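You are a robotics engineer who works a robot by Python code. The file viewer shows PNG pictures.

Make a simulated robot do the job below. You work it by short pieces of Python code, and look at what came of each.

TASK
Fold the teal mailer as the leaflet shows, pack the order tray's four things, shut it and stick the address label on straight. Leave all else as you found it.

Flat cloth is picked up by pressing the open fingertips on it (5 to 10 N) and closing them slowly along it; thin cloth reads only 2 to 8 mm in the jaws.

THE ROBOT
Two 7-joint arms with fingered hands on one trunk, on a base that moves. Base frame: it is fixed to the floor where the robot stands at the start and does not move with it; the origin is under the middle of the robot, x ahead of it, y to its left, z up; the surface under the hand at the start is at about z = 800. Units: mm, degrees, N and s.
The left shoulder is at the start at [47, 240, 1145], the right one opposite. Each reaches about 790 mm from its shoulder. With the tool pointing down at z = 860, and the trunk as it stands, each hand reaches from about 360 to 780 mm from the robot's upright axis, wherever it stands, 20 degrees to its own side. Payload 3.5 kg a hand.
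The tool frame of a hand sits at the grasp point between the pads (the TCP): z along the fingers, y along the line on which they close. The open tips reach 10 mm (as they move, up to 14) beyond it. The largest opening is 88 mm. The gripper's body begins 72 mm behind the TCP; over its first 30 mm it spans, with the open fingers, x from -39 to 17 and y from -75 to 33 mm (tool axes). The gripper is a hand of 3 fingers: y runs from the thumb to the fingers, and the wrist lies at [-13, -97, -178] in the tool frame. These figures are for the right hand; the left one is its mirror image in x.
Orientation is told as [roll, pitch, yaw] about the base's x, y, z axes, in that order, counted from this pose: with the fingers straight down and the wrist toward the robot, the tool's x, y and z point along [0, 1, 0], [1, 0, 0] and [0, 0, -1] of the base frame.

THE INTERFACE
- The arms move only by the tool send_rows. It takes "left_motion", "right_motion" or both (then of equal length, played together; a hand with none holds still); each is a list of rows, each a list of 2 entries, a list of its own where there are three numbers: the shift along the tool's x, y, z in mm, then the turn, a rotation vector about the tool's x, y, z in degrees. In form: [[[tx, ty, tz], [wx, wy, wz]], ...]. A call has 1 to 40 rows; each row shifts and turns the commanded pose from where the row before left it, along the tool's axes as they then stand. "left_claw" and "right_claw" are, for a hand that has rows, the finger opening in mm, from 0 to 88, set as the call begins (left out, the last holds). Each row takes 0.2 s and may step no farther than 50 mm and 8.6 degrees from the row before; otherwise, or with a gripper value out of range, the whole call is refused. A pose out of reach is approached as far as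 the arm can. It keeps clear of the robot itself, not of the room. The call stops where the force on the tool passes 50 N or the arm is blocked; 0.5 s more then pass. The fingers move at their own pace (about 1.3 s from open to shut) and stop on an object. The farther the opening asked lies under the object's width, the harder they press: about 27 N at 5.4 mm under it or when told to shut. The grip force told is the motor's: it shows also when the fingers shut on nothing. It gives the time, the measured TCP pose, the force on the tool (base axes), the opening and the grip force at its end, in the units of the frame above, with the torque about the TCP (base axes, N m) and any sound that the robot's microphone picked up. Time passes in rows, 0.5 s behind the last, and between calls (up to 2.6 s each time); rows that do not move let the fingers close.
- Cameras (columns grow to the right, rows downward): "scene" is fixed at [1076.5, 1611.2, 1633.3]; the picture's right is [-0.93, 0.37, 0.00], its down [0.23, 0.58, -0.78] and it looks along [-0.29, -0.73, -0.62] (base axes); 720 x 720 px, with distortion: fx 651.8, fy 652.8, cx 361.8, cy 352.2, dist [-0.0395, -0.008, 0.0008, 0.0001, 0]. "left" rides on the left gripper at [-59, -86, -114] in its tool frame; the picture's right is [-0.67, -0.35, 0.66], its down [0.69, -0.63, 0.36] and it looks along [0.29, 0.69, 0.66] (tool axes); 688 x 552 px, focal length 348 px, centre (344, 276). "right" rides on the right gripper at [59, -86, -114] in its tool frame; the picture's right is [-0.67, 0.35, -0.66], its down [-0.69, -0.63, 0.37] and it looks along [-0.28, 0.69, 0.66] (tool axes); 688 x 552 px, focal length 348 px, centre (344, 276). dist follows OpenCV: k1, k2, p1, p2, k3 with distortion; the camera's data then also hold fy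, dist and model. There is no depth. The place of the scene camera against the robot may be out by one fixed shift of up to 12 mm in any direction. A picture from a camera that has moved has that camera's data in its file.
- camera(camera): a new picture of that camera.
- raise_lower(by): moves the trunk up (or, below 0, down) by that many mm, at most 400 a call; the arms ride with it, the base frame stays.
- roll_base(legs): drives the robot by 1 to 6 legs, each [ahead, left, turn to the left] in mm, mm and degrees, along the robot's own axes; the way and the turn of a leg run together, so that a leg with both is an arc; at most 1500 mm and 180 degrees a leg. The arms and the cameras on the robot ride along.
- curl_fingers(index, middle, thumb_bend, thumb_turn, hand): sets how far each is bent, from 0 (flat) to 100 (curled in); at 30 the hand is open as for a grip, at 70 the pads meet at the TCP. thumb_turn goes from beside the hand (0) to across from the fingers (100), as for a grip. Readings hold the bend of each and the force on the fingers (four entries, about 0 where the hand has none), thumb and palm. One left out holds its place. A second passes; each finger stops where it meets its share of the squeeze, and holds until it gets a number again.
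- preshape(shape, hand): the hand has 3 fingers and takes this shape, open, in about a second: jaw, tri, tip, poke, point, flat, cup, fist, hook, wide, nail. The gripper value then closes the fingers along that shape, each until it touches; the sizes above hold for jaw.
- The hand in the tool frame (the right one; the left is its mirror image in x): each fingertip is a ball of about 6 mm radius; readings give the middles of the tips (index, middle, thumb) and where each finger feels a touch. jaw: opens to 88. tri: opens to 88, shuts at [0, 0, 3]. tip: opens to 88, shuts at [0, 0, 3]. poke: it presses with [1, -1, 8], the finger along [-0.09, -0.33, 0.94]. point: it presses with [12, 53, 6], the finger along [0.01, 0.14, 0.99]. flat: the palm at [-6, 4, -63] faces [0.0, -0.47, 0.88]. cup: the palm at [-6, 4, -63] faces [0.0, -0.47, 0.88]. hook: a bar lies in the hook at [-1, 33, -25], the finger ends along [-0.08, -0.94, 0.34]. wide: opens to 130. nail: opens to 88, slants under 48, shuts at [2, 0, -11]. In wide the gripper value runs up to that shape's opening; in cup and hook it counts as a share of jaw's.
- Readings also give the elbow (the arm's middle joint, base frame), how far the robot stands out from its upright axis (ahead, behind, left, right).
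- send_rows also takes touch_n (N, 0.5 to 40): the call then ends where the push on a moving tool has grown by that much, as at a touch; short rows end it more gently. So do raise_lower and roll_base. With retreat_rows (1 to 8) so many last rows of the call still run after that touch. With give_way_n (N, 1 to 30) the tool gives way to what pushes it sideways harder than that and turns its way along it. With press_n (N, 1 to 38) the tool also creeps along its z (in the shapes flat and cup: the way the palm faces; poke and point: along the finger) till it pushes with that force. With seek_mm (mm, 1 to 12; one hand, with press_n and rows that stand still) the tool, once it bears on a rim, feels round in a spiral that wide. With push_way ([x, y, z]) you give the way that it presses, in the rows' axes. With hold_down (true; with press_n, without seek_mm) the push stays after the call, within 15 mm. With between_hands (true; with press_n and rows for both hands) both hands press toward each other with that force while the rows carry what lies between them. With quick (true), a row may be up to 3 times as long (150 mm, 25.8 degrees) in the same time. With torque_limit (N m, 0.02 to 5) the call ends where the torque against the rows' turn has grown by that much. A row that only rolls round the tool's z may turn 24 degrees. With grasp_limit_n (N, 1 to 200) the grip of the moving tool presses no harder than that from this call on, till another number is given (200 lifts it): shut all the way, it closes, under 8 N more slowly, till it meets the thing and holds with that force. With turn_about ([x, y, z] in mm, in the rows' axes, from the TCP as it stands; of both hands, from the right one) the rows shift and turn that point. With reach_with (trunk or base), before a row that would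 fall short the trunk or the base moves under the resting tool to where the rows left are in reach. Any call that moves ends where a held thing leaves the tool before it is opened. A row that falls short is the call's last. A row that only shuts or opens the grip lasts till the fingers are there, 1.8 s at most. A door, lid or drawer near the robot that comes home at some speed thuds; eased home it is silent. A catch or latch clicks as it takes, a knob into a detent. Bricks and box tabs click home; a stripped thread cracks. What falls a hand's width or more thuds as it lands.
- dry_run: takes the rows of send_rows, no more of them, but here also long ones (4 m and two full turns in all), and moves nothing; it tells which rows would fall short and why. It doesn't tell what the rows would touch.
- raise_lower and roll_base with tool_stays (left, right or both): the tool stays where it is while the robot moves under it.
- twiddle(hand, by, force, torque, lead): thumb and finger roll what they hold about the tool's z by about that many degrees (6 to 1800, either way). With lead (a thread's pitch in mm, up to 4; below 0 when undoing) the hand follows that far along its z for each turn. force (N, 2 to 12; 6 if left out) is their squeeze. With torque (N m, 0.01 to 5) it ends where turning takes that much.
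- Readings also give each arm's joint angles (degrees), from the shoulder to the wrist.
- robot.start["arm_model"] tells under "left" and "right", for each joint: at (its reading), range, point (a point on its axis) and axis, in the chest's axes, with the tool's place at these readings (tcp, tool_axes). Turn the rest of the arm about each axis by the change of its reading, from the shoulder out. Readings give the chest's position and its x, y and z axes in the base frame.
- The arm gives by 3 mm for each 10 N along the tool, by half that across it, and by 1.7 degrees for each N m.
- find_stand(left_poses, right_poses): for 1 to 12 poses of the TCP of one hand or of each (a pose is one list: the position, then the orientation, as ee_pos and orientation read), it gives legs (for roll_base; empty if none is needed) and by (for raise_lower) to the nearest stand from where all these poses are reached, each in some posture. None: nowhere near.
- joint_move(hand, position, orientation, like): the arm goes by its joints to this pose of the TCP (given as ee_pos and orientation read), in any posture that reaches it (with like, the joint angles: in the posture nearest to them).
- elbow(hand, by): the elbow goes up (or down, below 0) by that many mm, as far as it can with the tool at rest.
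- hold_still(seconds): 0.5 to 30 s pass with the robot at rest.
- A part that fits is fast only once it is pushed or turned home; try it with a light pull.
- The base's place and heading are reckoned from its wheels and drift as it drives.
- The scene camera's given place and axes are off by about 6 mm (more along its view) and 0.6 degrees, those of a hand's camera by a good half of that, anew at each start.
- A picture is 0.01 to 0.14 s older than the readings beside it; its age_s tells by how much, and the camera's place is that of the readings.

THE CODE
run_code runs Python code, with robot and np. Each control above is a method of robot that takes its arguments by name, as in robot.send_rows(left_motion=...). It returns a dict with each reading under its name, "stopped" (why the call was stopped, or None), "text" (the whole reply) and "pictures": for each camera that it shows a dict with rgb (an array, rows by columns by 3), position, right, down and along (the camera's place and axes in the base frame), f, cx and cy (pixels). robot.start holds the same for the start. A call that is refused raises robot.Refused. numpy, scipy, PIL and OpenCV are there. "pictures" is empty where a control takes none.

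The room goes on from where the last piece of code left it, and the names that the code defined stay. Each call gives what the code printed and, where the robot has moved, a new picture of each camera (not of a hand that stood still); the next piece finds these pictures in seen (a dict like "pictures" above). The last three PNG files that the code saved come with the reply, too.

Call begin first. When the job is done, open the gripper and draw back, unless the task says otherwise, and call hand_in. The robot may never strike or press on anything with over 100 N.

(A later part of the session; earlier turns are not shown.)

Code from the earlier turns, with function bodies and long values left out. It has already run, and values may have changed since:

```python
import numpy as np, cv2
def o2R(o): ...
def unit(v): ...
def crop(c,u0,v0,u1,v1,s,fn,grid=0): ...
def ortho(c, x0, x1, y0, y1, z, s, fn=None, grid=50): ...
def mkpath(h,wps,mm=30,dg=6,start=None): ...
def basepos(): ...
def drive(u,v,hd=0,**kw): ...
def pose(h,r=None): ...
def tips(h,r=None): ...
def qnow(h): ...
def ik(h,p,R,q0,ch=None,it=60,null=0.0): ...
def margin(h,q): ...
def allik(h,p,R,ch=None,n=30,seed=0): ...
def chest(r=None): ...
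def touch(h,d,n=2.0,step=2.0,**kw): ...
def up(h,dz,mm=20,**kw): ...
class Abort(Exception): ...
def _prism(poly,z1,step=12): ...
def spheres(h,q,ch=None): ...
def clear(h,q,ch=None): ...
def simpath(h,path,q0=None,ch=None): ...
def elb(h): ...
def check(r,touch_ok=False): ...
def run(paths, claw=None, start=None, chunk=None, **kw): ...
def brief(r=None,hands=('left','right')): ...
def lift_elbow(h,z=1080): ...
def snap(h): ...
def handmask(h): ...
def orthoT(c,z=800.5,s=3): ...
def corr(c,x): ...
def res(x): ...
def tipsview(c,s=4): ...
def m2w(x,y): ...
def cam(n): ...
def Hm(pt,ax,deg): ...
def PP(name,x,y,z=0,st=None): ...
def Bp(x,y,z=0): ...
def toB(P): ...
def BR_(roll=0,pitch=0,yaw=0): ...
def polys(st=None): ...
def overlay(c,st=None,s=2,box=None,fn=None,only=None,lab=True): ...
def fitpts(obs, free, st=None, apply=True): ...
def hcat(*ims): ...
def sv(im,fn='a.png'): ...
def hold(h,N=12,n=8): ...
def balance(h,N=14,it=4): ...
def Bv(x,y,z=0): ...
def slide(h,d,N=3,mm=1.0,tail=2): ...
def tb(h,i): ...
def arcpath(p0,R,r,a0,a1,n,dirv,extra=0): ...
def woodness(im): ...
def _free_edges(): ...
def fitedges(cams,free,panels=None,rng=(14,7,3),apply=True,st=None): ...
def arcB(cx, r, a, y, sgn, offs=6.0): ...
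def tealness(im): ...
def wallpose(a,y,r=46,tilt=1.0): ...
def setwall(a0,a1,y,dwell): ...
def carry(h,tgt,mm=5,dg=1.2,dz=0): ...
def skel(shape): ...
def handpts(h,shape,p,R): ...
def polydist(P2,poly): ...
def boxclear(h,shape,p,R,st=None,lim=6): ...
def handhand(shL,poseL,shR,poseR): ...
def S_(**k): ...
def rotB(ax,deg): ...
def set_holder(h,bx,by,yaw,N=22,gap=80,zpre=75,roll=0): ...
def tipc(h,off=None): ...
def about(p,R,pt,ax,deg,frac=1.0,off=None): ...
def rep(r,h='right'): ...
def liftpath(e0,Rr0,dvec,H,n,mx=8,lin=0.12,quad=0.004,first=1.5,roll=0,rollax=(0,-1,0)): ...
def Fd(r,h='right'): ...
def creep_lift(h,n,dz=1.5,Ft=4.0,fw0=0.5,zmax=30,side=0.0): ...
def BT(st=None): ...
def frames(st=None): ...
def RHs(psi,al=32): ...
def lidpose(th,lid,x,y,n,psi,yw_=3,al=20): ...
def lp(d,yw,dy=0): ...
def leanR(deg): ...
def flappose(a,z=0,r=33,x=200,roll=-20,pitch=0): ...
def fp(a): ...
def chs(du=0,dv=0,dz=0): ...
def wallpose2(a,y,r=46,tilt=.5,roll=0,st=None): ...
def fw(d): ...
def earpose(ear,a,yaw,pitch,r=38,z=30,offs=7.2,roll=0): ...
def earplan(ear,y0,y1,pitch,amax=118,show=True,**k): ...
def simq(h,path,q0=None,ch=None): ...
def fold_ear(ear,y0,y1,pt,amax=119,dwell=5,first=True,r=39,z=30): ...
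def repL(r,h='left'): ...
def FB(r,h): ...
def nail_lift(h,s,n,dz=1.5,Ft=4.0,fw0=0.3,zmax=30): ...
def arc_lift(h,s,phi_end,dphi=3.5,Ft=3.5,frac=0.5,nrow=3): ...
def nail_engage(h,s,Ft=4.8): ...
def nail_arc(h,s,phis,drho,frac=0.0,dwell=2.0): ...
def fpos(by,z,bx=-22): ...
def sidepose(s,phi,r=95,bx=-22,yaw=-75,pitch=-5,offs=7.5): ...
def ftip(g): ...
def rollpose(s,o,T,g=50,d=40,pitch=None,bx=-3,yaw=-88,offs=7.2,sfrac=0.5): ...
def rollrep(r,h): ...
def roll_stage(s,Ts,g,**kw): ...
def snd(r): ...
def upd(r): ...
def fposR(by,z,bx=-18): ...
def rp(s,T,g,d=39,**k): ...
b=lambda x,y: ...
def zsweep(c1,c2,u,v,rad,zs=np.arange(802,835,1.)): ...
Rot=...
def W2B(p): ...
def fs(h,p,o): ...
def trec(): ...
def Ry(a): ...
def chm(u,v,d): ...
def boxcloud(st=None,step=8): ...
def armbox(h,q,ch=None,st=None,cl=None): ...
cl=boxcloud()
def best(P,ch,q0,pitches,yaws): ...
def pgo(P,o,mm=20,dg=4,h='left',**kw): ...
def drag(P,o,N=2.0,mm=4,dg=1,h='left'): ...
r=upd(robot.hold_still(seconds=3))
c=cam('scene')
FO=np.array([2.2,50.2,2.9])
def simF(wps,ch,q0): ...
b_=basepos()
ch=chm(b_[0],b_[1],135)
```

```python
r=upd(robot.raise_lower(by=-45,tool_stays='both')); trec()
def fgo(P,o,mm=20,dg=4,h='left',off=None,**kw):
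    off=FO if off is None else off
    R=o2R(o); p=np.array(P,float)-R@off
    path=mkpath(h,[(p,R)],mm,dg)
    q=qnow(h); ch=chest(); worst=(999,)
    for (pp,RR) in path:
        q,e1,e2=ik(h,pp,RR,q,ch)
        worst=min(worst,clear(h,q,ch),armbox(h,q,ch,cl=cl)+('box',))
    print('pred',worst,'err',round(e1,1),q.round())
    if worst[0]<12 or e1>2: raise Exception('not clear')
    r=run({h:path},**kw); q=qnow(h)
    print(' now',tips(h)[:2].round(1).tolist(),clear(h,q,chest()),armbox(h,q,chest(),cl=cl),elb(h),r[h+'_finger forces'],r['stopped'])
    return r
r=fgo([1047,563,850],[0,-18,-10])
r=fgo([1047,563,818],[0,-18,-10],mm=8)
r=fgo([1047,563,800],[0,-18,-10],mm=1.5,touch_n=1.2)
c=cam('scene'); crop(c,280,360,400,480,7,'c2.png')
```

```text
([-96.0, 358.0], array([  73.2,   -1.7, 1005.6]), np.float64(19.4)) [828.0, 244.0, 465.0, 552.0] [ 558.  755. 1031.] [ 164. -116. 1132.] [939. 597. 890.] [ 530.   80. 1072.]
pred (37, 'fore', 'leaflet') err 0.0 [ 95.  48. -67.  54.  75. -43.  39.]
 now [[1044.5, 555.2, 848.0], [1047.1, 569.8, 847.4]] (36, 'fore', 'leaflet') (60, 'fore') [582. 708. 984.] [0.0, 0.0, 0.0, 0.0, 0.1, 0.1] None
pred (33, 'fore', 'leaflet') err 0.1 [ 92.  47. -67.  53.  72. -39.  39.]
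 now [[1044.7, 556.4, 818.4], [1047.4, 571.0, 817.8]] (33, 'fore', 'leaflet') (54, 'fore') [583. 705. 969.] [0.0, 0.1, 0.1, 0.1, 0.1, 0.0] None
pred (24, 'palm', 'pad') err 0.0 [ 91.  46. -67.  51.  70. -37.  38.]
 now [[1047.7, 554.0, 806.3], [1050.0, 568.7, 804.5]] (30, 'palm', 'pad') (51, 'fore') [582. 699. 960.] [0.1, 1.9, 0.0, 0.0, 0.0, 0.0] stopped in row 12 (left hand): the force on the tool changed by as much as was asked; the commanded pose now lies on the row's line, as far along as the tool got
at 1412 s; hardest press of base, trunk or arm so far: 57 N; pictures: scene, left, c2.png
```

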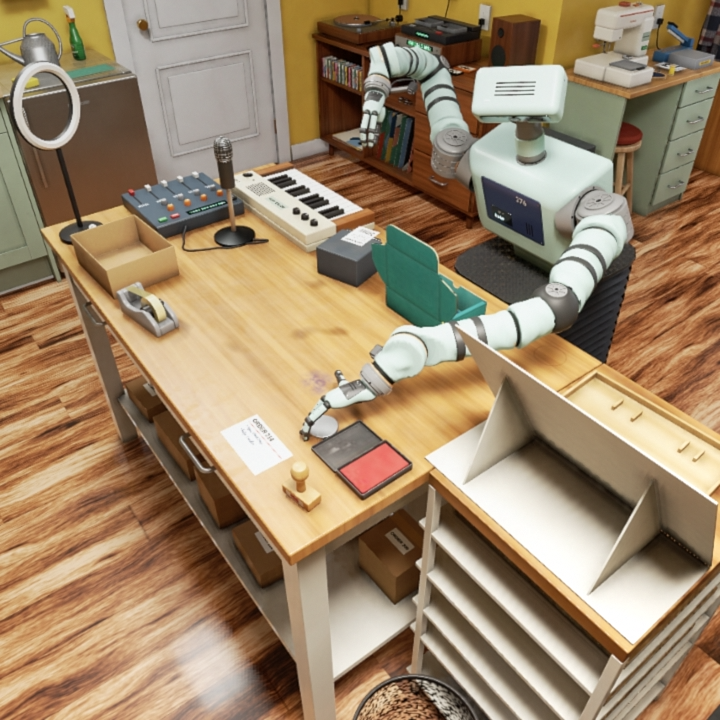

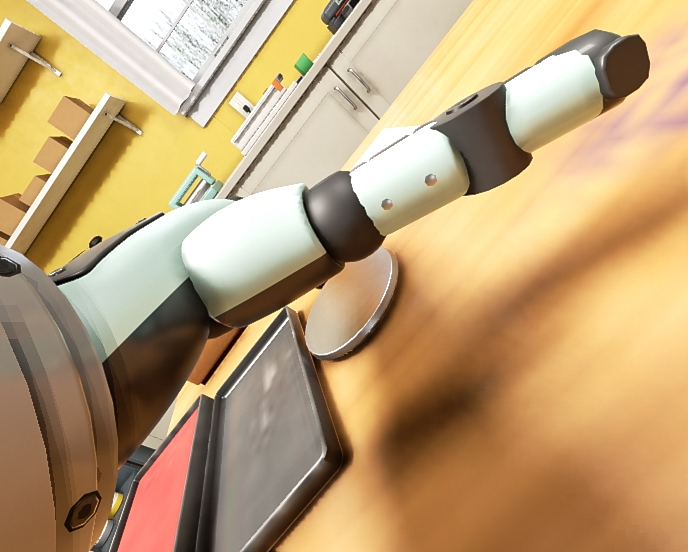

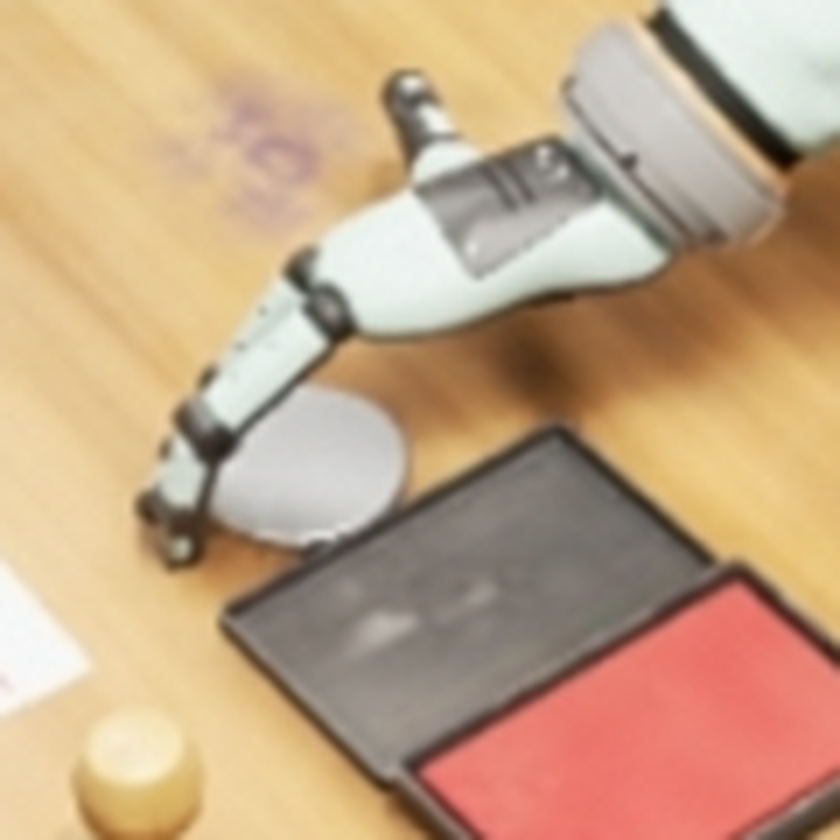

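```python
def rake(P,o,N=1.5,mm=5,h='left',off=None):
    off=FO if off is None else off
    R=o2R(o); p0,R0=pose(h); t0=p0+R0@off; P=np.array([P[0],P[1],t0[2]])
    n=int(max(np.linalg.norm(P-t0)/mm,1))+1
    rv=Rot.from_matrix(R@R0.T).as_rotvec(); n=max(n,int(np.degrees(np.linalg.norm(rv))/2)+1)
    path=[]
    for k in range(1,n+1):
        Rk=Rot.from_rotvec(rv*k/n).as_matrix()@R0; path.append((t0+(P-t0)*k/n-Rk@off,Rk))
    q=qnow(h); ch=chest(); worst=(999,)
    for (pp,RR) in path:
        q,e1,e2=ik(h,pp,RR,q,ch); worst=min(worst,clear(h,q,ch),armbox(h,q,ch,cl=cl)+('box',))
    print('pred',worst,'err',round(e1,1),q.round(),n)
    if worst[0]<12 or e1>2: raise Exception('not clear')
    r=run({h:path},press_n=N,push_way=[float(x) for x in R0.T@np.array([0,0,-1.])]); q=qnow(h)
    print(' now',tips(h)[:2].round(1).tolist(),clear(h,q,chest()),armbox(h,q,chest(),cl=cl),elb(h),r['stopped'],r[h+'_finger forces'])
    return r
r=rake([1040,563],[4,-18,-9],1.3,3)
r=rake([990,560],[4,-13,-9],1.3,4)
c=cam('scene'); crop(c,280,350,400,470,7,'c2.png')
c1=cam('left'); ortho(c1,880,1030,510,640,805,5,'o1.png',grid=10)
```

```text
pred (30, 'palm', 'pad') err 0.0 [ 91.  47. -68.  57.  61. -43.  49.] 4
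 now [[1036.0, 558.1, 804.7], [1040.0, 571.1, 806.4]] (30, 'palm', 'pad') (46, 'fore') [578. 707. 964.] None [0.5, 0.0, 0.0, 0.0, 0.0, 0.0]
pred (30, 'palm', 'pad') err 0.0 [ 90.  55. -68.  74.  64. -54.  59.] 13
 now [[985.3, 553.0, 805.1], [991.0, 566.6, 806.4]] (44, 'palm', 'pad') (43, 'fore') [561. 744. 976.] None [1.7, 0.0, 0.1, 0.0, 0.0, 0.1]
at 1417 s; hardest press of base, trunk or arm so far: 57 N; pictures: scene, left, c2.png, o1.png
```

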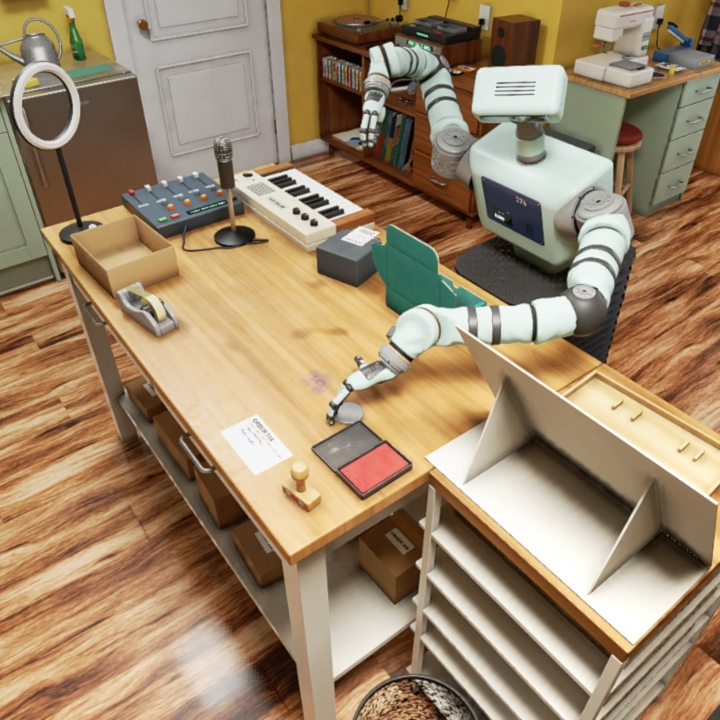

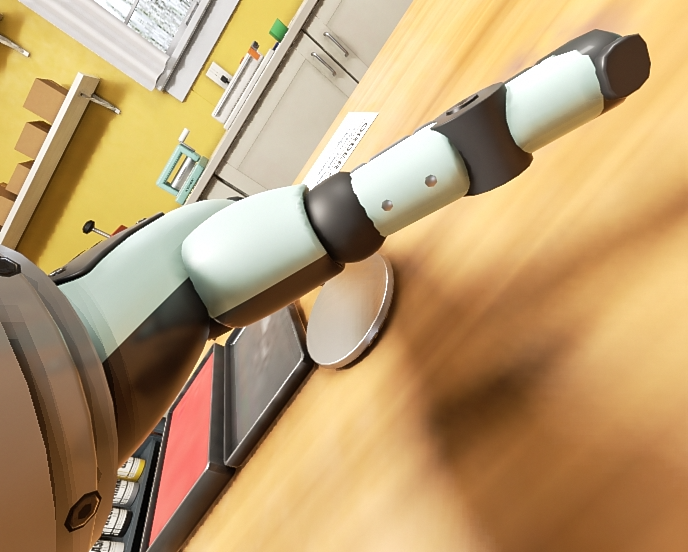

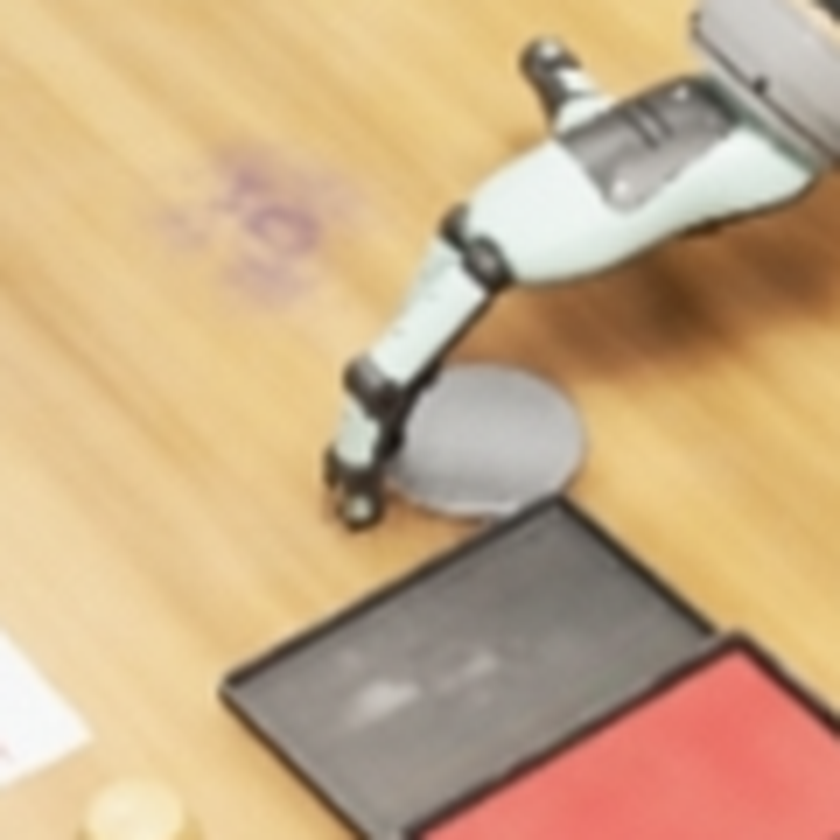

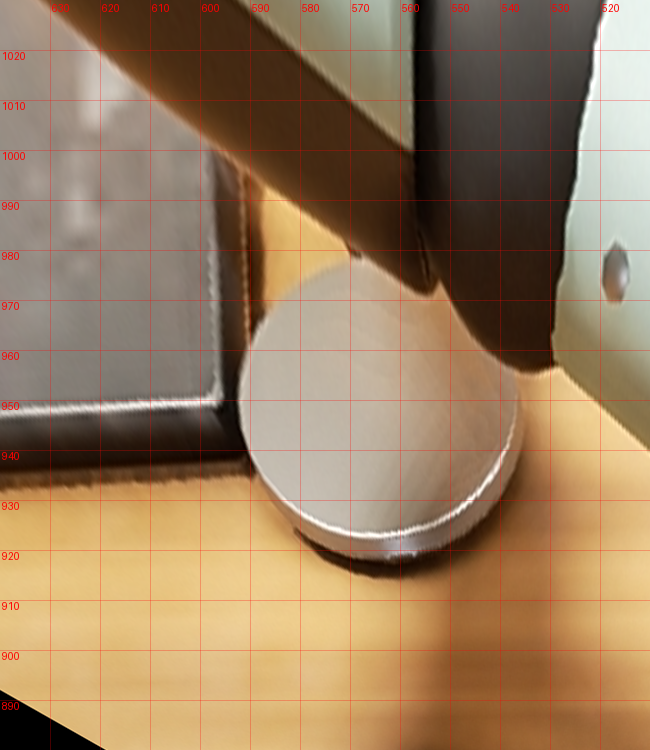

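```python
r=rake([962,560],[1,-9,-9],1.3,4)
r=rake([925,570],[0,-5,-14],1.3,4)
c1=cam('left'); ortho(c1,820,970,510,650,805,5,'o1.png',grid=10)
```

```text
pred (42, 'fore', 'box') err 0.0 [ 89.  59. -67.  80.  71. -58.  60.] 7
 now [[959.9, 551.7, 806.1], [963.1, 565.0, 806.9]] (58, 'fore', 'leaflet') (41, 'fore') [556. 758. 978.] None [0.1, 3.1, 0.0, 0.0, 0.0, 0.0]
pred (42, 'fore', 'box') err 0.0 [ 88.  65. -66.  87.  80. -59.  53.] 10
 now [[921.9, 564.0, 805.7], [926.6, 578.4, 803.9]] (52, 'fore', 'leaflet') (53, 'fore') [533. 788. 995.] None [0.0, 2.5, 0.0, 0.2, 0.0, 0.1]
at 1421 s; hardest press of base, trunk or arm so far: 57 N; pictures: scene, left, o1.png
```

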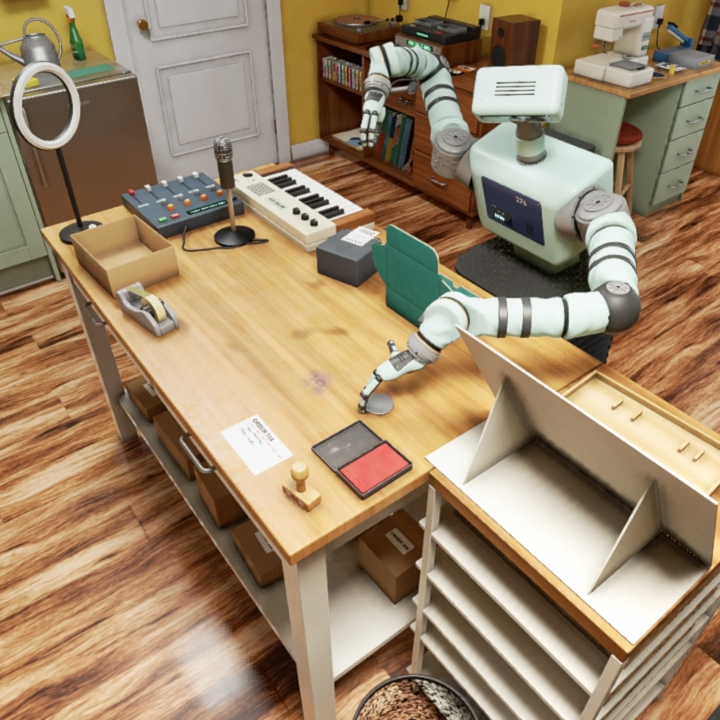

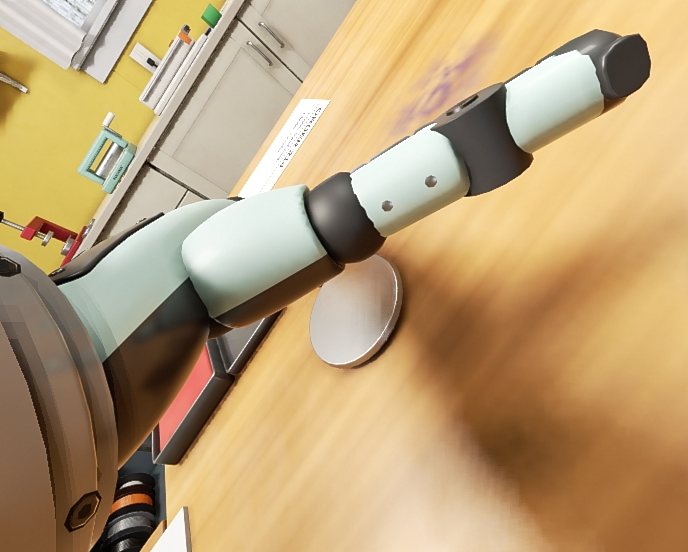

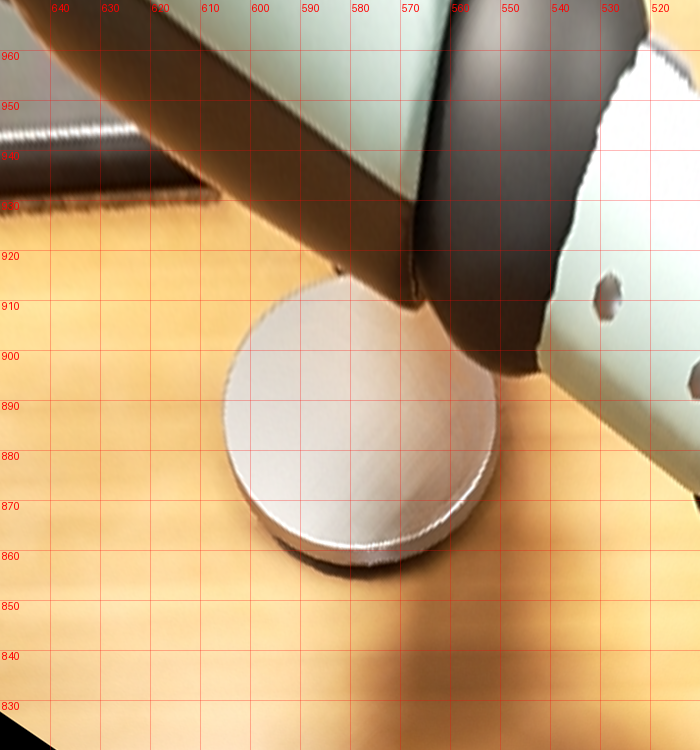

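```python
simF([([895,584,805],[1,-3,-20]),([870,596,805],[1,-2,-22]),([840,610,805],[1,0,-23]),([810,625,805],[1,0,-22]),([750,645,805],[1,0,-16])],chest(),qnow('left'))
r=rake([895,583],[1,-3,-20],1.3,5)
r=rake([840,610],[1,0,-23],1.3,5)
c1=cam('left'); ortho(c1,730,880,550,690,805,5,'o1.png',grid=10)
```

```text
[895, 584, 805] [1, -3, -20] 0.0 [ 86.  71. -65.  92.  87. -58.  43.] (43, 'flange', 'leaflet') (31, 'cam') thumb [776. 529. 866.] 99
[870, 596, 805] [1, -2, -22] 0.0 [ 84.  76. -64.  97.  89. -57.  41.] (33, 'flange', 'leaflet') (22, 'cam') thumb [750. 545. 868.] 75
[840, 610, 805] [1, 0, -23] 0.0 [ 83.  81. -64. 103.  92. -58.  40.] (34, 'flange', 'leaflet') (27, 'cam') thumb [721. 560. 871.] 51
[810, 625, 805] [1, 0, -22] 0.0 [ 80.  88. -64. 110.  90. -56.  43.] (47, 'flange', 'leaflet') (46, 'cam') thumb [692. 573. 871.] 40
[750, 645, 805] [1, 0, -16] 0.1 [ 76.  99. -64. 125.  82. -54.  58.] (71, 'palm', 'table') (85, 'cam') thumb [638. 581. 871.] 60
pred (31, 'cam', 'box') err 0.0 [ 86.  71. -65.  92.  86. -58.  44.] 7
 now [[892.5, 575.5, 807.1], [896.1, 587.5, 807.2]] (44, 'flange', 'leaflet') (32, 'cam') [516. 808. 999.] None [0.1, 2.6, 0.0, 0.0, 0.0, 0.0]
pred (19, 'cam', 'box') err 0.0 [ 83.  82. -64. 103.  92. -58.  40.] 13
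 now [[836.2, 603.2, 808.3], [842.8, 615.6, 806.7]] (34, 'flange', 'leaflet') (27, 'cam') [ 473.  843. 1017.] None [0.0, 1.7, 0.0, 0.1, 0.0, 0.1]
at 1426 s; hardest press of base, trunk or arm so far: 57 N; pictures: scene, left, o1.png
```

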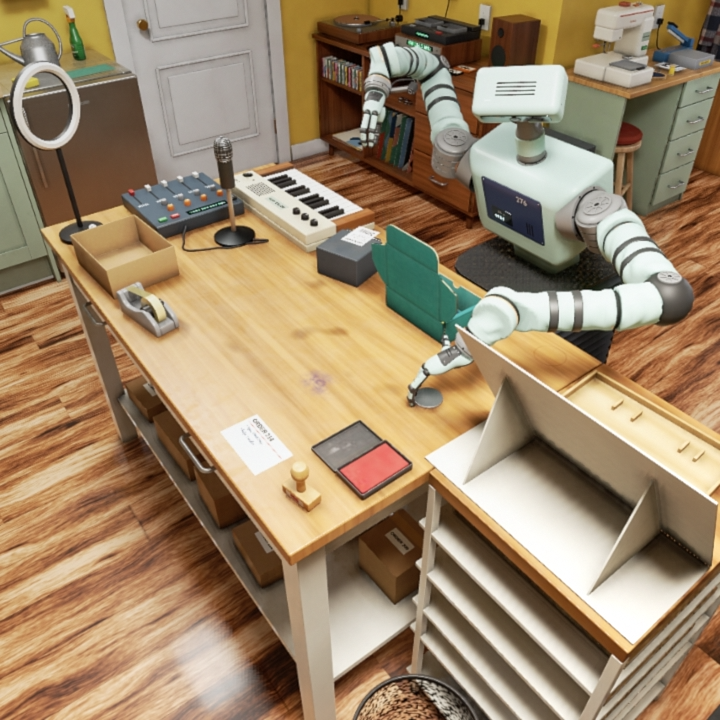

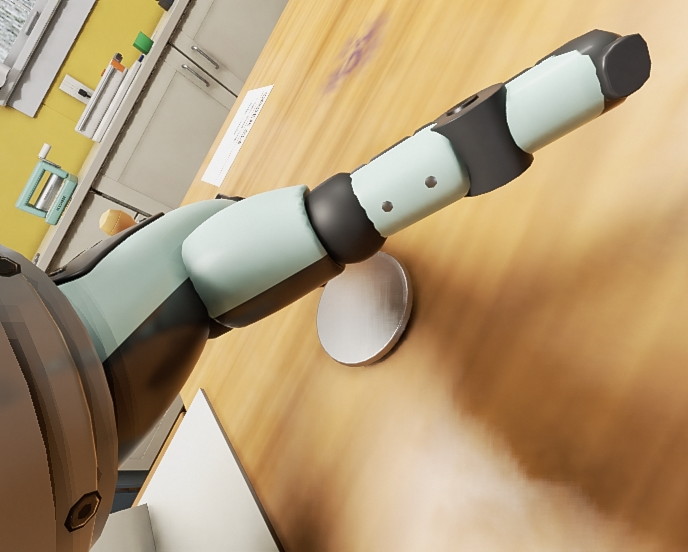

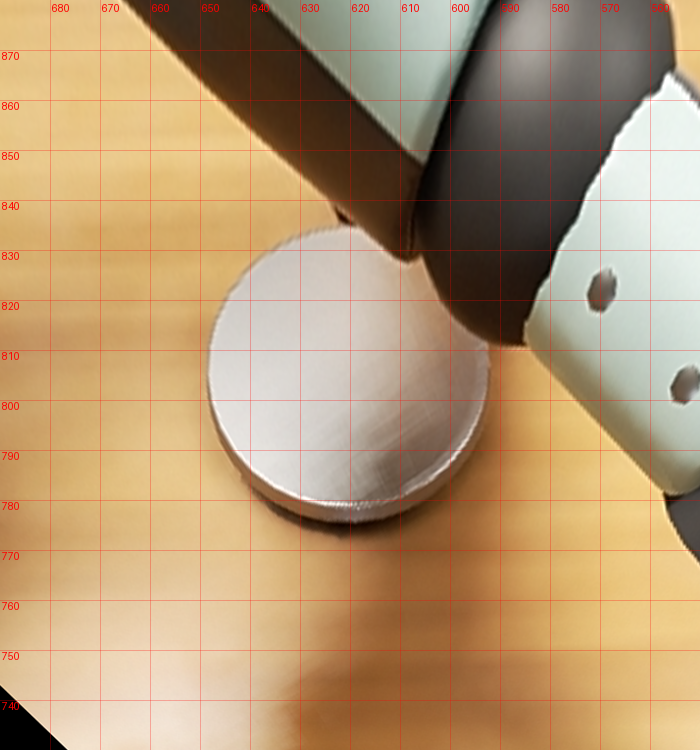

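```python
r=rake([765,638],[2,0,-18],1.3,6)
r=up('left',6,mm=3)
r=upd(robot.raise_lower(by=135,tool_stays='both')); trec(); print(r['stopped'],tips('left').round(1))
c1=cam('left'); ortho(c1,660,800,580,720,805,5,'o1.png',grid=10)
```

```text
pred (29, 'cam', 'box') err 0.1 [ 77.  96. -63. 122.  84. -56.  55.] 14
 now [[763.0, 632.2, 805.8], [765.5, 645.5, 806.7]] (69, 'palm', 'leaflet') (72, 'cam') [ 409.  871. 1047.] None [0.1, 2.5, 0.0, 0.0, 0.1, 0.0]
([-232.0, 223.0], array([  11.7,   -2.3, 1154.6]), np.float64(7.7)) [611.0, 244.0, 552.0, 561.0] [ 412.  840. 1110.] [ 179. -126. 1321.] [717. 653. 813.] [ 531.   79. 1070.]
None [[763.1 632.7 810.3]
 [767.9 648.1 810.5]
 [649.8 579.1 873.6]]
at 1433 s; hardest press of base, trunk or arm so far: 57 N; pictures: scene, left, o1.png
```

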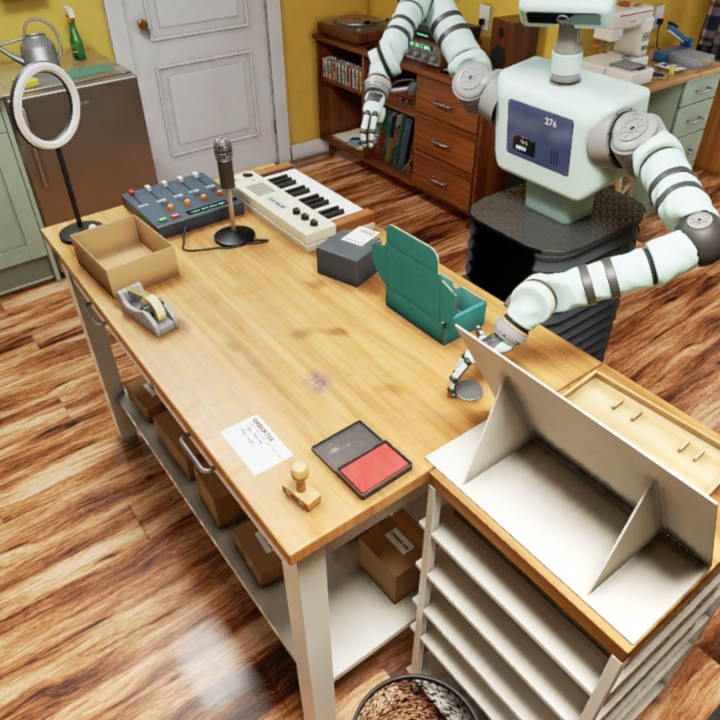

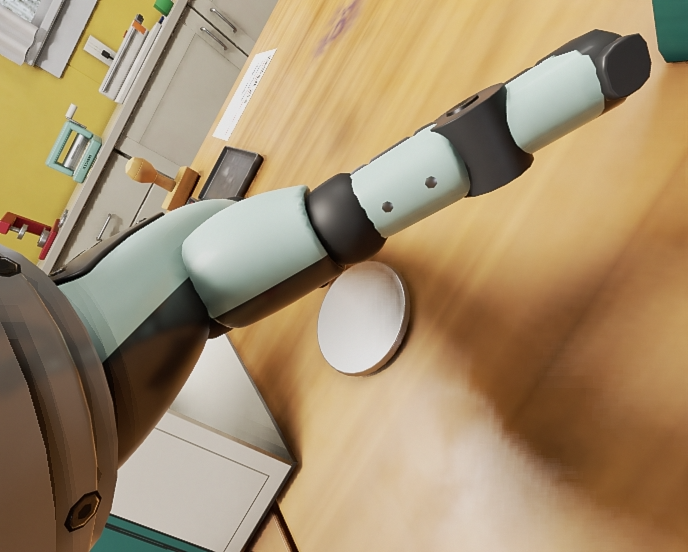

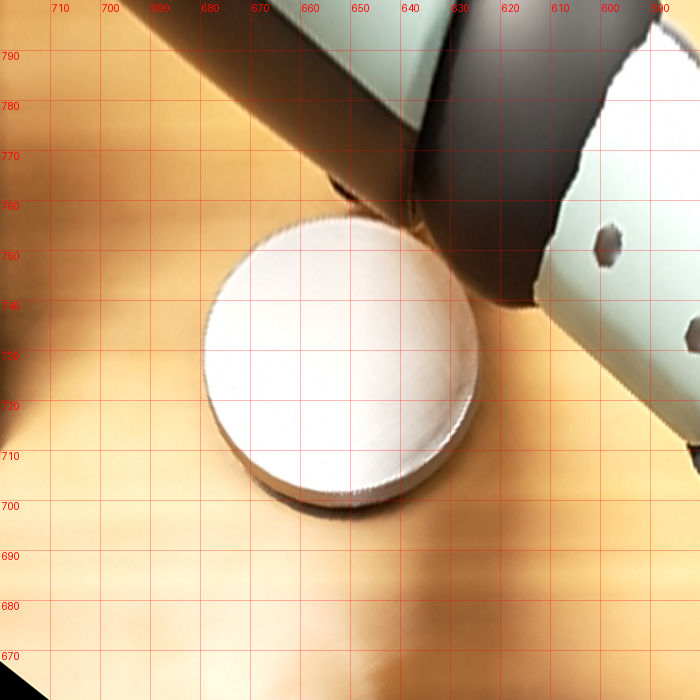

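```python
r=touch('left',[0,0,-8],1.2,1.5)
r=rake([725,648],[2,0,-10],1.3,6)
r=rake([670,653],[2,0,-2],1.3,7)
r=up('left',8,mm=4)
r=drive(20,400,tool_stays='left'); print(tips('left').round(1),elb('left'),elb('right'))
c1=cam('left'); ortho(c1,560,700,580,720,805,5,'o1.png',grid=10)
```

```text
pred (72, 'palm', 'leaflet') err 0.0 [ 52.  75. -69. 109.  52. -50.  72.] 7
 now [[721.6, 640.7, 805.6], [722.0, 655.6, 806.2]] (73, 'palm', 'table') (80, 'palm') [ 384.  855. 1104.] None [0.0, 2.3, 0.1, 0.0, 0.1, 0.1]
pred (71, 'palm', 'table') err 0.1 [ 45.  78. -66. 121.  44. -63.  92.] 8
 now [[671.5, 645.5, 806.2], [671.3, 661.4, 805.6]] (73, 'palm', 'table') (86, 'cam') [ 357.  868. 1104.] None [0.0, 2.9, 0.0, 0.1, 0.0, 0.0]
base [1.97611505e+01 3.98305243e+02 1.00000000e-01] None
[[672.  643.7 813.8]
 [672.8 657.7 813.3]
 [577.9 560.9 877. ]] [ 304.  830. 1072.] [  35.  -83. 1327.]
at 1444 s; hardest press of base, trunk or arm so far: 57 N; pictures: scene, right, left, o1.png
```

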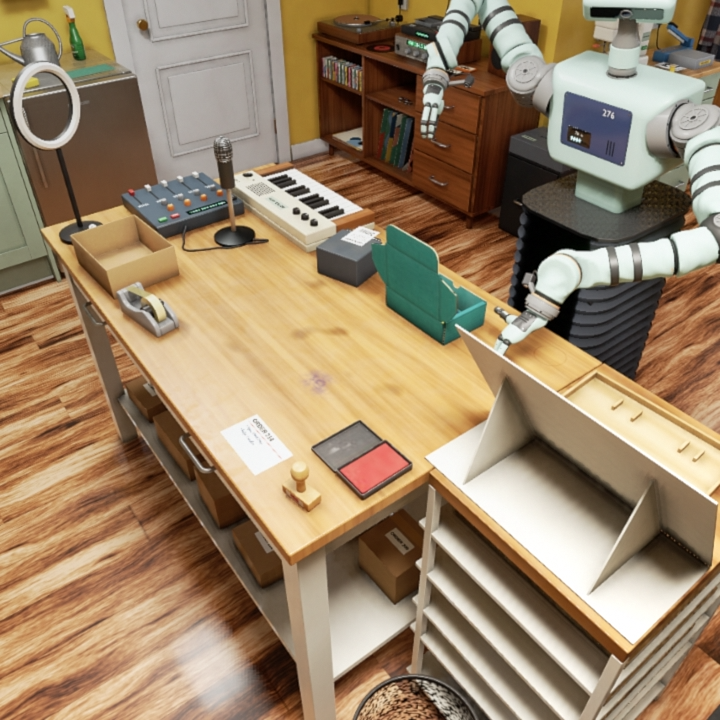

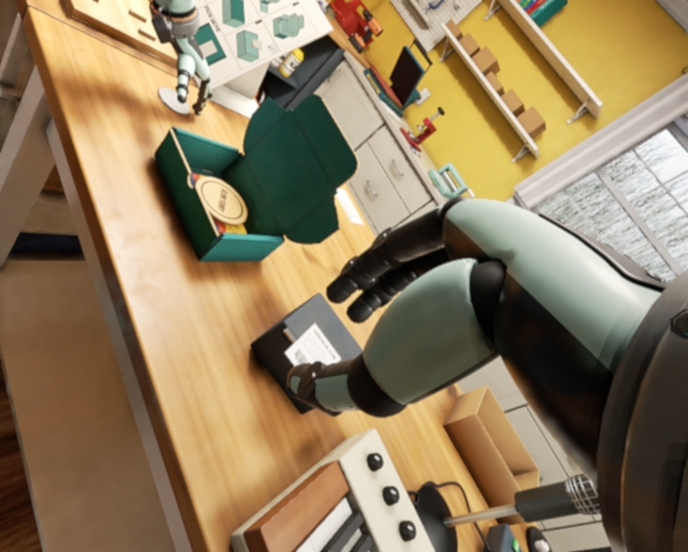

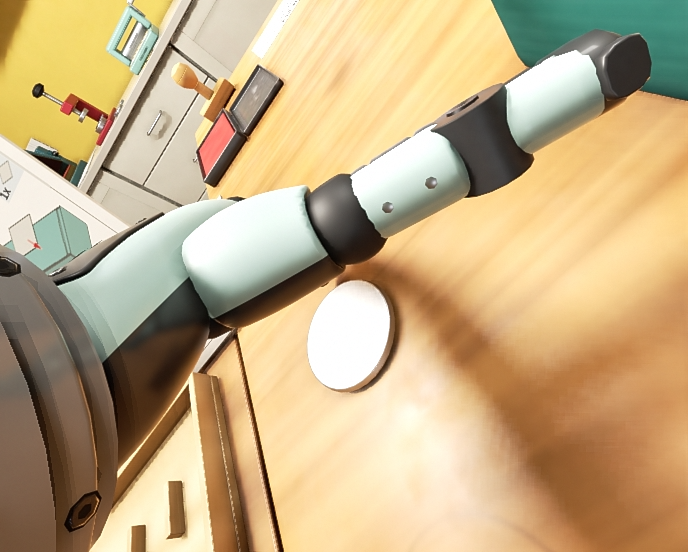

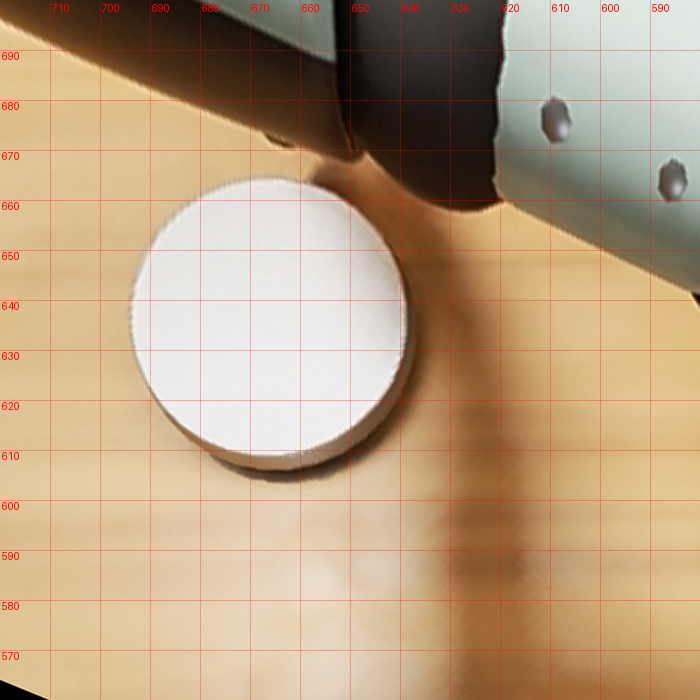

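```python
am=robot.start['arm_model']['left']
try: print([j['range'] for j in am['joints']])
except Exception as e: print(am.keys() if isinstance(am,dict) else am)
def Rtool(zdir,ydir):
    z=unit(np.array(zdir,float)); y=np.array(ydir,float); y=unit(y-z*(y@z)); return np.column_stack([np.cross(y,z),y,z])
P=np.array([447,655,803.])
for name,yd in (('thumb down',[0,0,1]),('thumb up',[0,0,-1])):
  for yaw in (0,30,-30):
    for base,d in (((-150,400),0),((-100,400),120),((-250,420),100)):
        R=Rtool([np.cos(np.radians(yaw)),np.sin(np.radians(yaw)),0],yd); ch=chm(*base,d)
        sols=allik('left',P,R,ch,n=16)
        o=[]
        for s in sols[:40]:
            q=s[0] if isinstance(s,tuple) and hasattr(s[0],'__len__') else (s[1] if isinstance(s,tuple) else s)
            o.append((round(margin('left',q)),q.round().tolist()))
        o.sort(reverse=True); print(name,yaw,base,d,o[:1])
```

```text
dict_keys(['at', 'range', 'point', 'axis', 'slides', 'tcp', 'tool_axes'])
thumb down 0 (-150, 400) 0 [(35, [34.0, 22.0, -43.0, 37.0, 30.0, 92.0, -39.0])]
thumb down 0 (-100, 400) 120 [(40, [20.0, 50.0, -37.0, 104.0, 54.0, 78.0, -67.0])]
thumb down 0 (-250, 420) 100 [(61, [54.0, 41.0, -63.0, 63.0, 65.0, 88.0, -56.0])]
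thumb down 30 (-150, 400) 0 [(24, [43.0, 11.0, -55.0, 26.0, 53.0, 113.0, -73.0])]
thumb down 30 (-100, 400) 120 [(42, [21.0, 28.0, -30.0, 101.0, -79.0, -87.0, 130.0])]
thumb down 30 (-250, 420) 100 [(28, [45.0, 5.0, -4.0, 54.0, 27.0, 73.0, -70.0])]
thumb down -30 (-150, 400) 0 []
thumb down -30 (-100, 400) 120 [(51, [15.0, 45.0, -17.0, 93.0, 16.0, 60.0, -3.0])]
thumb down -30 (-250, 420) 100 [(41, [55.0, 40.0, -57.0, 43.0, 31.0, 84.0, -8.0])]
thumb up 0 (-150, 400) 0 [(49, [41.0, 53.0, -59.0, 95.0, 18.0, -54.0, -87.0])]
thumb up 0 (-100, 400) 120 [(11, [22.0, 0.0, 11.0, 133.0, 153.0, 101.0, -34.0])]
thumb up 0 (-250, 420) 100 [(48, [67.0, 60.0, -63.0, 96.0, 39.0, -61.0, -90.0])]
thumb up 30 (-150, 400) 0 [(57, [51.0, 40.0, -65.0, 87.0, 31.0, -92.0, -53.0])]
thumb up 30 (-100, 400) 120 [(18, [30.0, 13.0, -12.0, 126.0, 16.0, -121.0, -97.0])]
thumb up 30 (-250, 420) 100 [(58, [72.0, 44.0, -62.0, 86.0, 47.0, -98.0, -59.0])]
thumb up -30 (-150, 400) 0 [(57, [56.0, 65.0, -84.0, 87.0, -11.0, -8.0, -82.0])]
thumb up -30 (-100, 400) 120 [(19, [17.0, 71.0, -11.0, 125.0, -139.0, 46.0, 6.0])]
thumb up -30 (-250, 420) 100 [(47, [65.0, 68.0, -62.0, 88.0, -117.0, 25.0, 7.0])]
at 1444 s; hardest press of base, trunk or arm so far: 57 N; pictures: none, as the robot has not moved
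```

```python
r=fgo([678,668,813],[2,0,3],mm=6)
r=touch('left',[0,0,-11],1.2,1.5)
r=rake([610,665],[2,0,3],1.3,7)
c1=cam('left'); ortho(c1,500,640,600,740,805,4,'o1.png',grid=10)
```

```text
pred (79, 'palm', 'table') err 0.0 [ 61.  56. -66.  86.  59. -63.  77.]
 now [[677.4, 660.8, 811.8], [677.0, 674.8, 811.2]] (80, 'palm', 'table') (91, 'cam') [ 304.  831. 1071.] [0.0, 0.1, 0.0, 0.0, 0.0, 0.1] None
pred (73, 'palm', 'table') err 0.1 [ 54.  63. -66. 104.  53. -69.  89.] 10
 now [[610.9, 656.1, 806.8], [609.2, 669.9, 806.8]] (72, 'palm', 'table') (106, 'cam') [ 276.  858. 1070.] None [0.0, 2.2, 0.0, 0.1, 0.0, 0.0]
at 1450 s; hardest press of base, trunk or arm so far: 57 N; pictures: scene, left, o1.png
```

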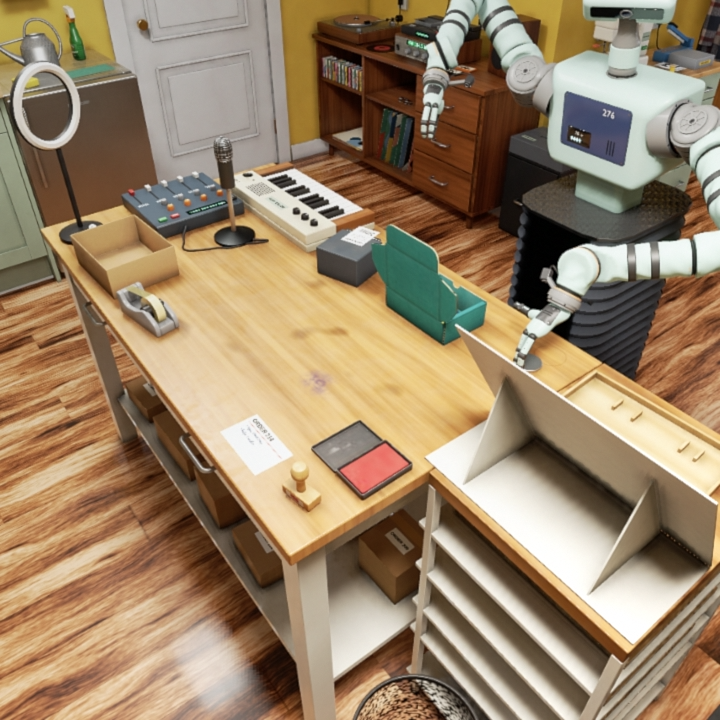

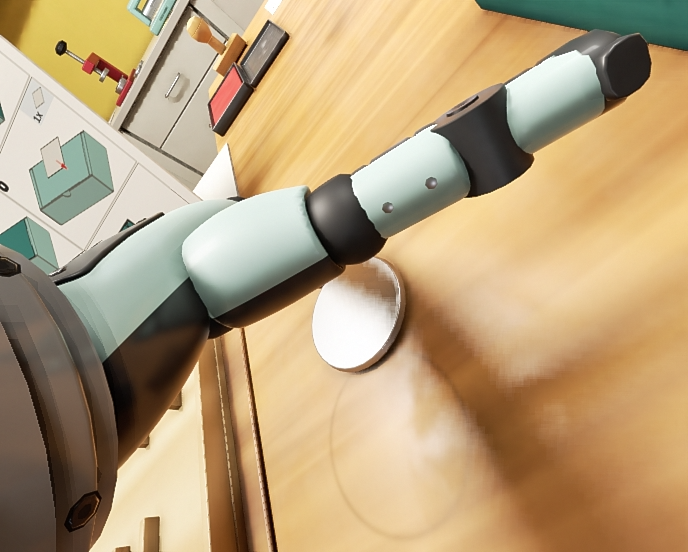

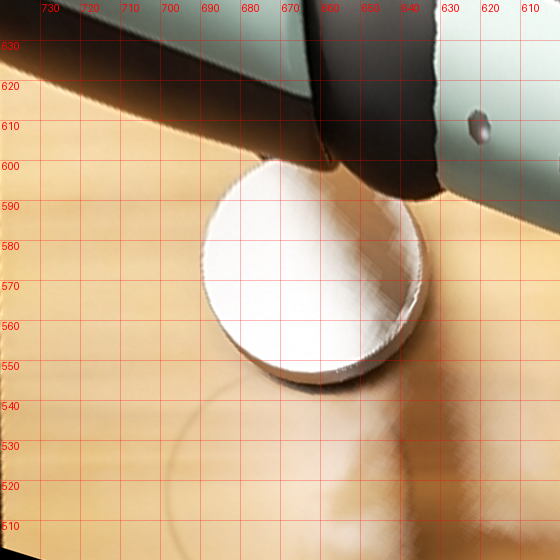

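```python
r=rake([535,661],[3,0,2],1.3,7)
r=up('left',12,mm=4)
r=drive(-110,400,tool_stays='left'); print(tips('left').round(1),elb('left'),elb('right'))
c1=cam('left'); ortho(c1,420,560,590,730,805,5,'o1.png',grid=10); ortho(c1,420,560,590,730,800,5,'o2.png',grid=10)
```

```text
pred (72, 'palm', 'table') err 0.1 [ 47.  70. -65. 120.  48. -76.  99.] 11
 now [[535.3, 654.0, 805.3], [535.0, 665.7, 806.0]] (73, 'palm', 'table') (146, 'palm') [ 234.  885. 1072.] None [0.1, 1.5, 0.1, 0.1, 0.0, 0.0]
base [-1.06055344e+02  4.04140463e+02 -2.00000000e-01] None
[[540.8 653.6 818.6]
 [539.8 668.5 818. ]
 [452.6 563.2 880. ]] [ 174.  835. 1072.] [ -93.  -82. 1327.]
at 1457 s; hardest press of base, trunk or arm so far: 57 N; pictures: scene, right, left, o1.png, o2.png
```

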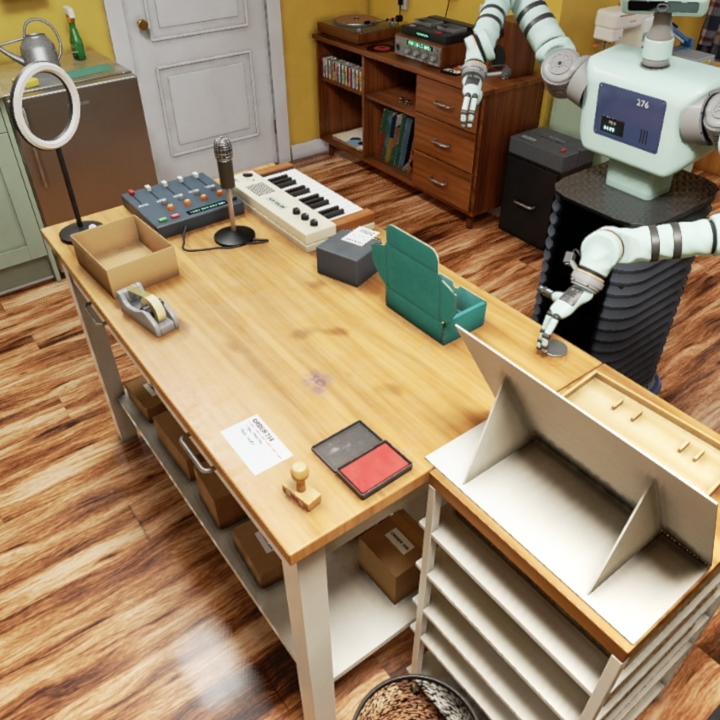

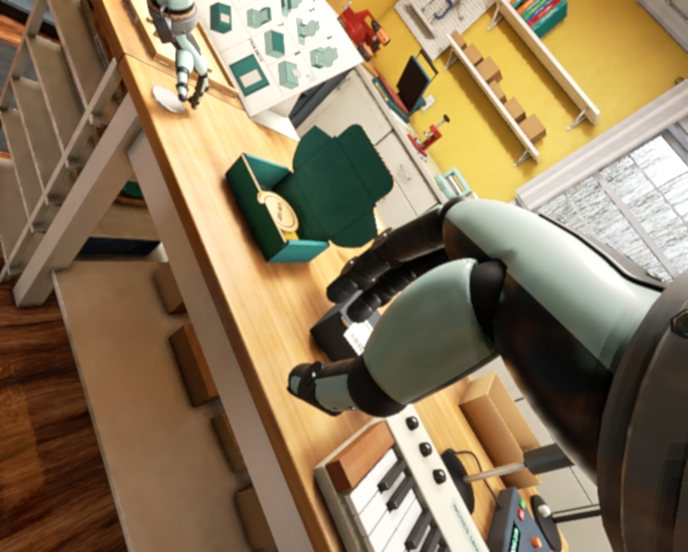

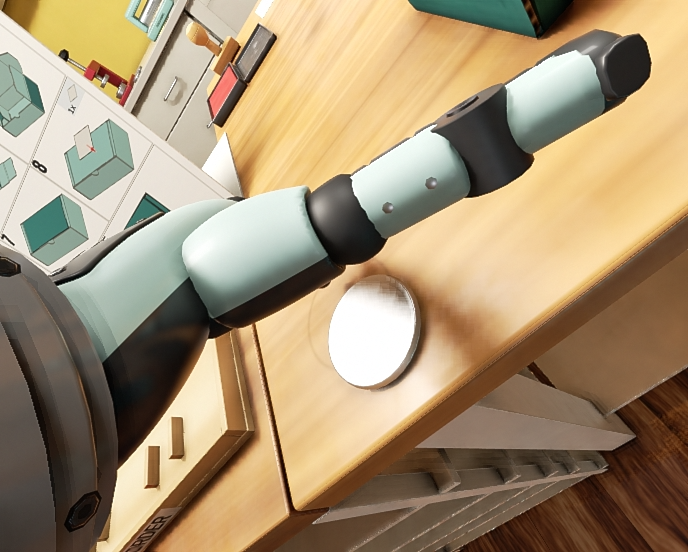

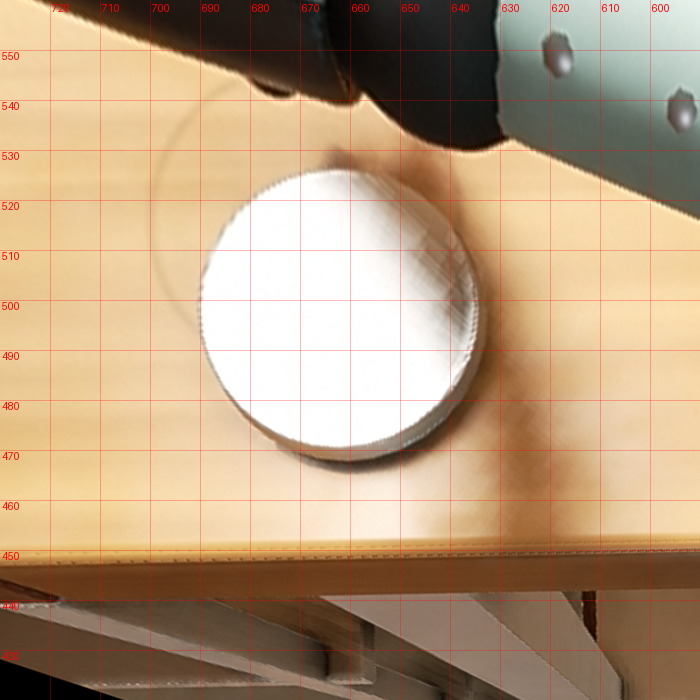

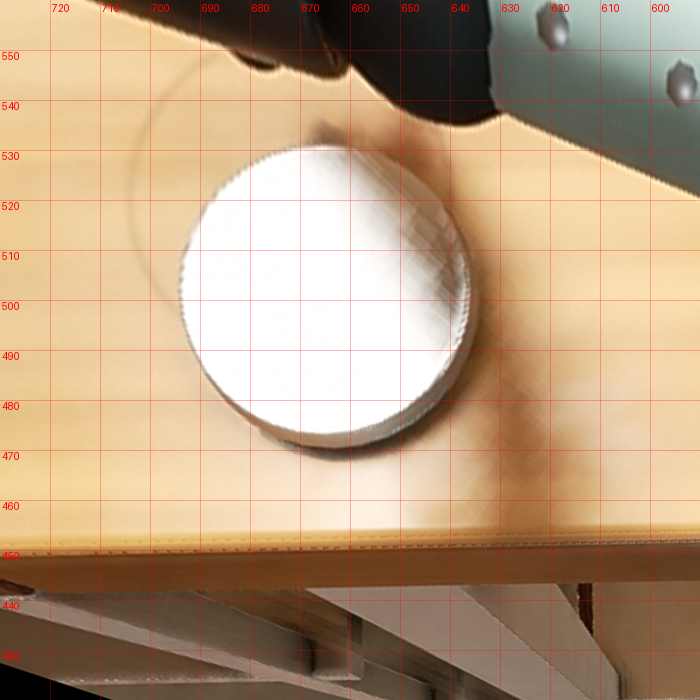

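```python
r=fgo([539,662,812],[3,0,1],mm=4)
r=touch('left',[0,0,-10],1.2,1.2)
r=rake([504,662],[3,0,1],1.0,2.5)
c1=cam('left'); ortho(c1,420,520,610,720,805.5,7,'o1.png',grid=10); ortho(c1,420,520,610,720,800,7,'o2.png',grid=10)
```

```text
pred (78, 'palm', 'table') err 0.0 [ 59.  57. -64.  90.  57. -65.  77.]
 now [[537.5, 654.9, 811.1], [536.7, 669.8, 810.4]] (79, 'palm', 'table') (148, 'palm') [ 171.  838. 1067.] [0.0, 0.1, 0.0, 0.0, 0.0, 0.0] None
pred (72, 'palm', 'table') err 0.0 [ 55.  60. -64.  98.  54. -68.  83.] 14
 now [[503.3, 652.4, 805.5], [502.6, 665.9, 804.6]] (75, 'palm', 'table') (164, 'palm') [ 155.  853. 1069.] None [0.0, 3.0, 0.0, 0.1, 0.1, 0.1]
at 1462 s; hardest press of base, trunk or arm so far: 57 N; pictures: scene, left, o1.png, o2.png
```

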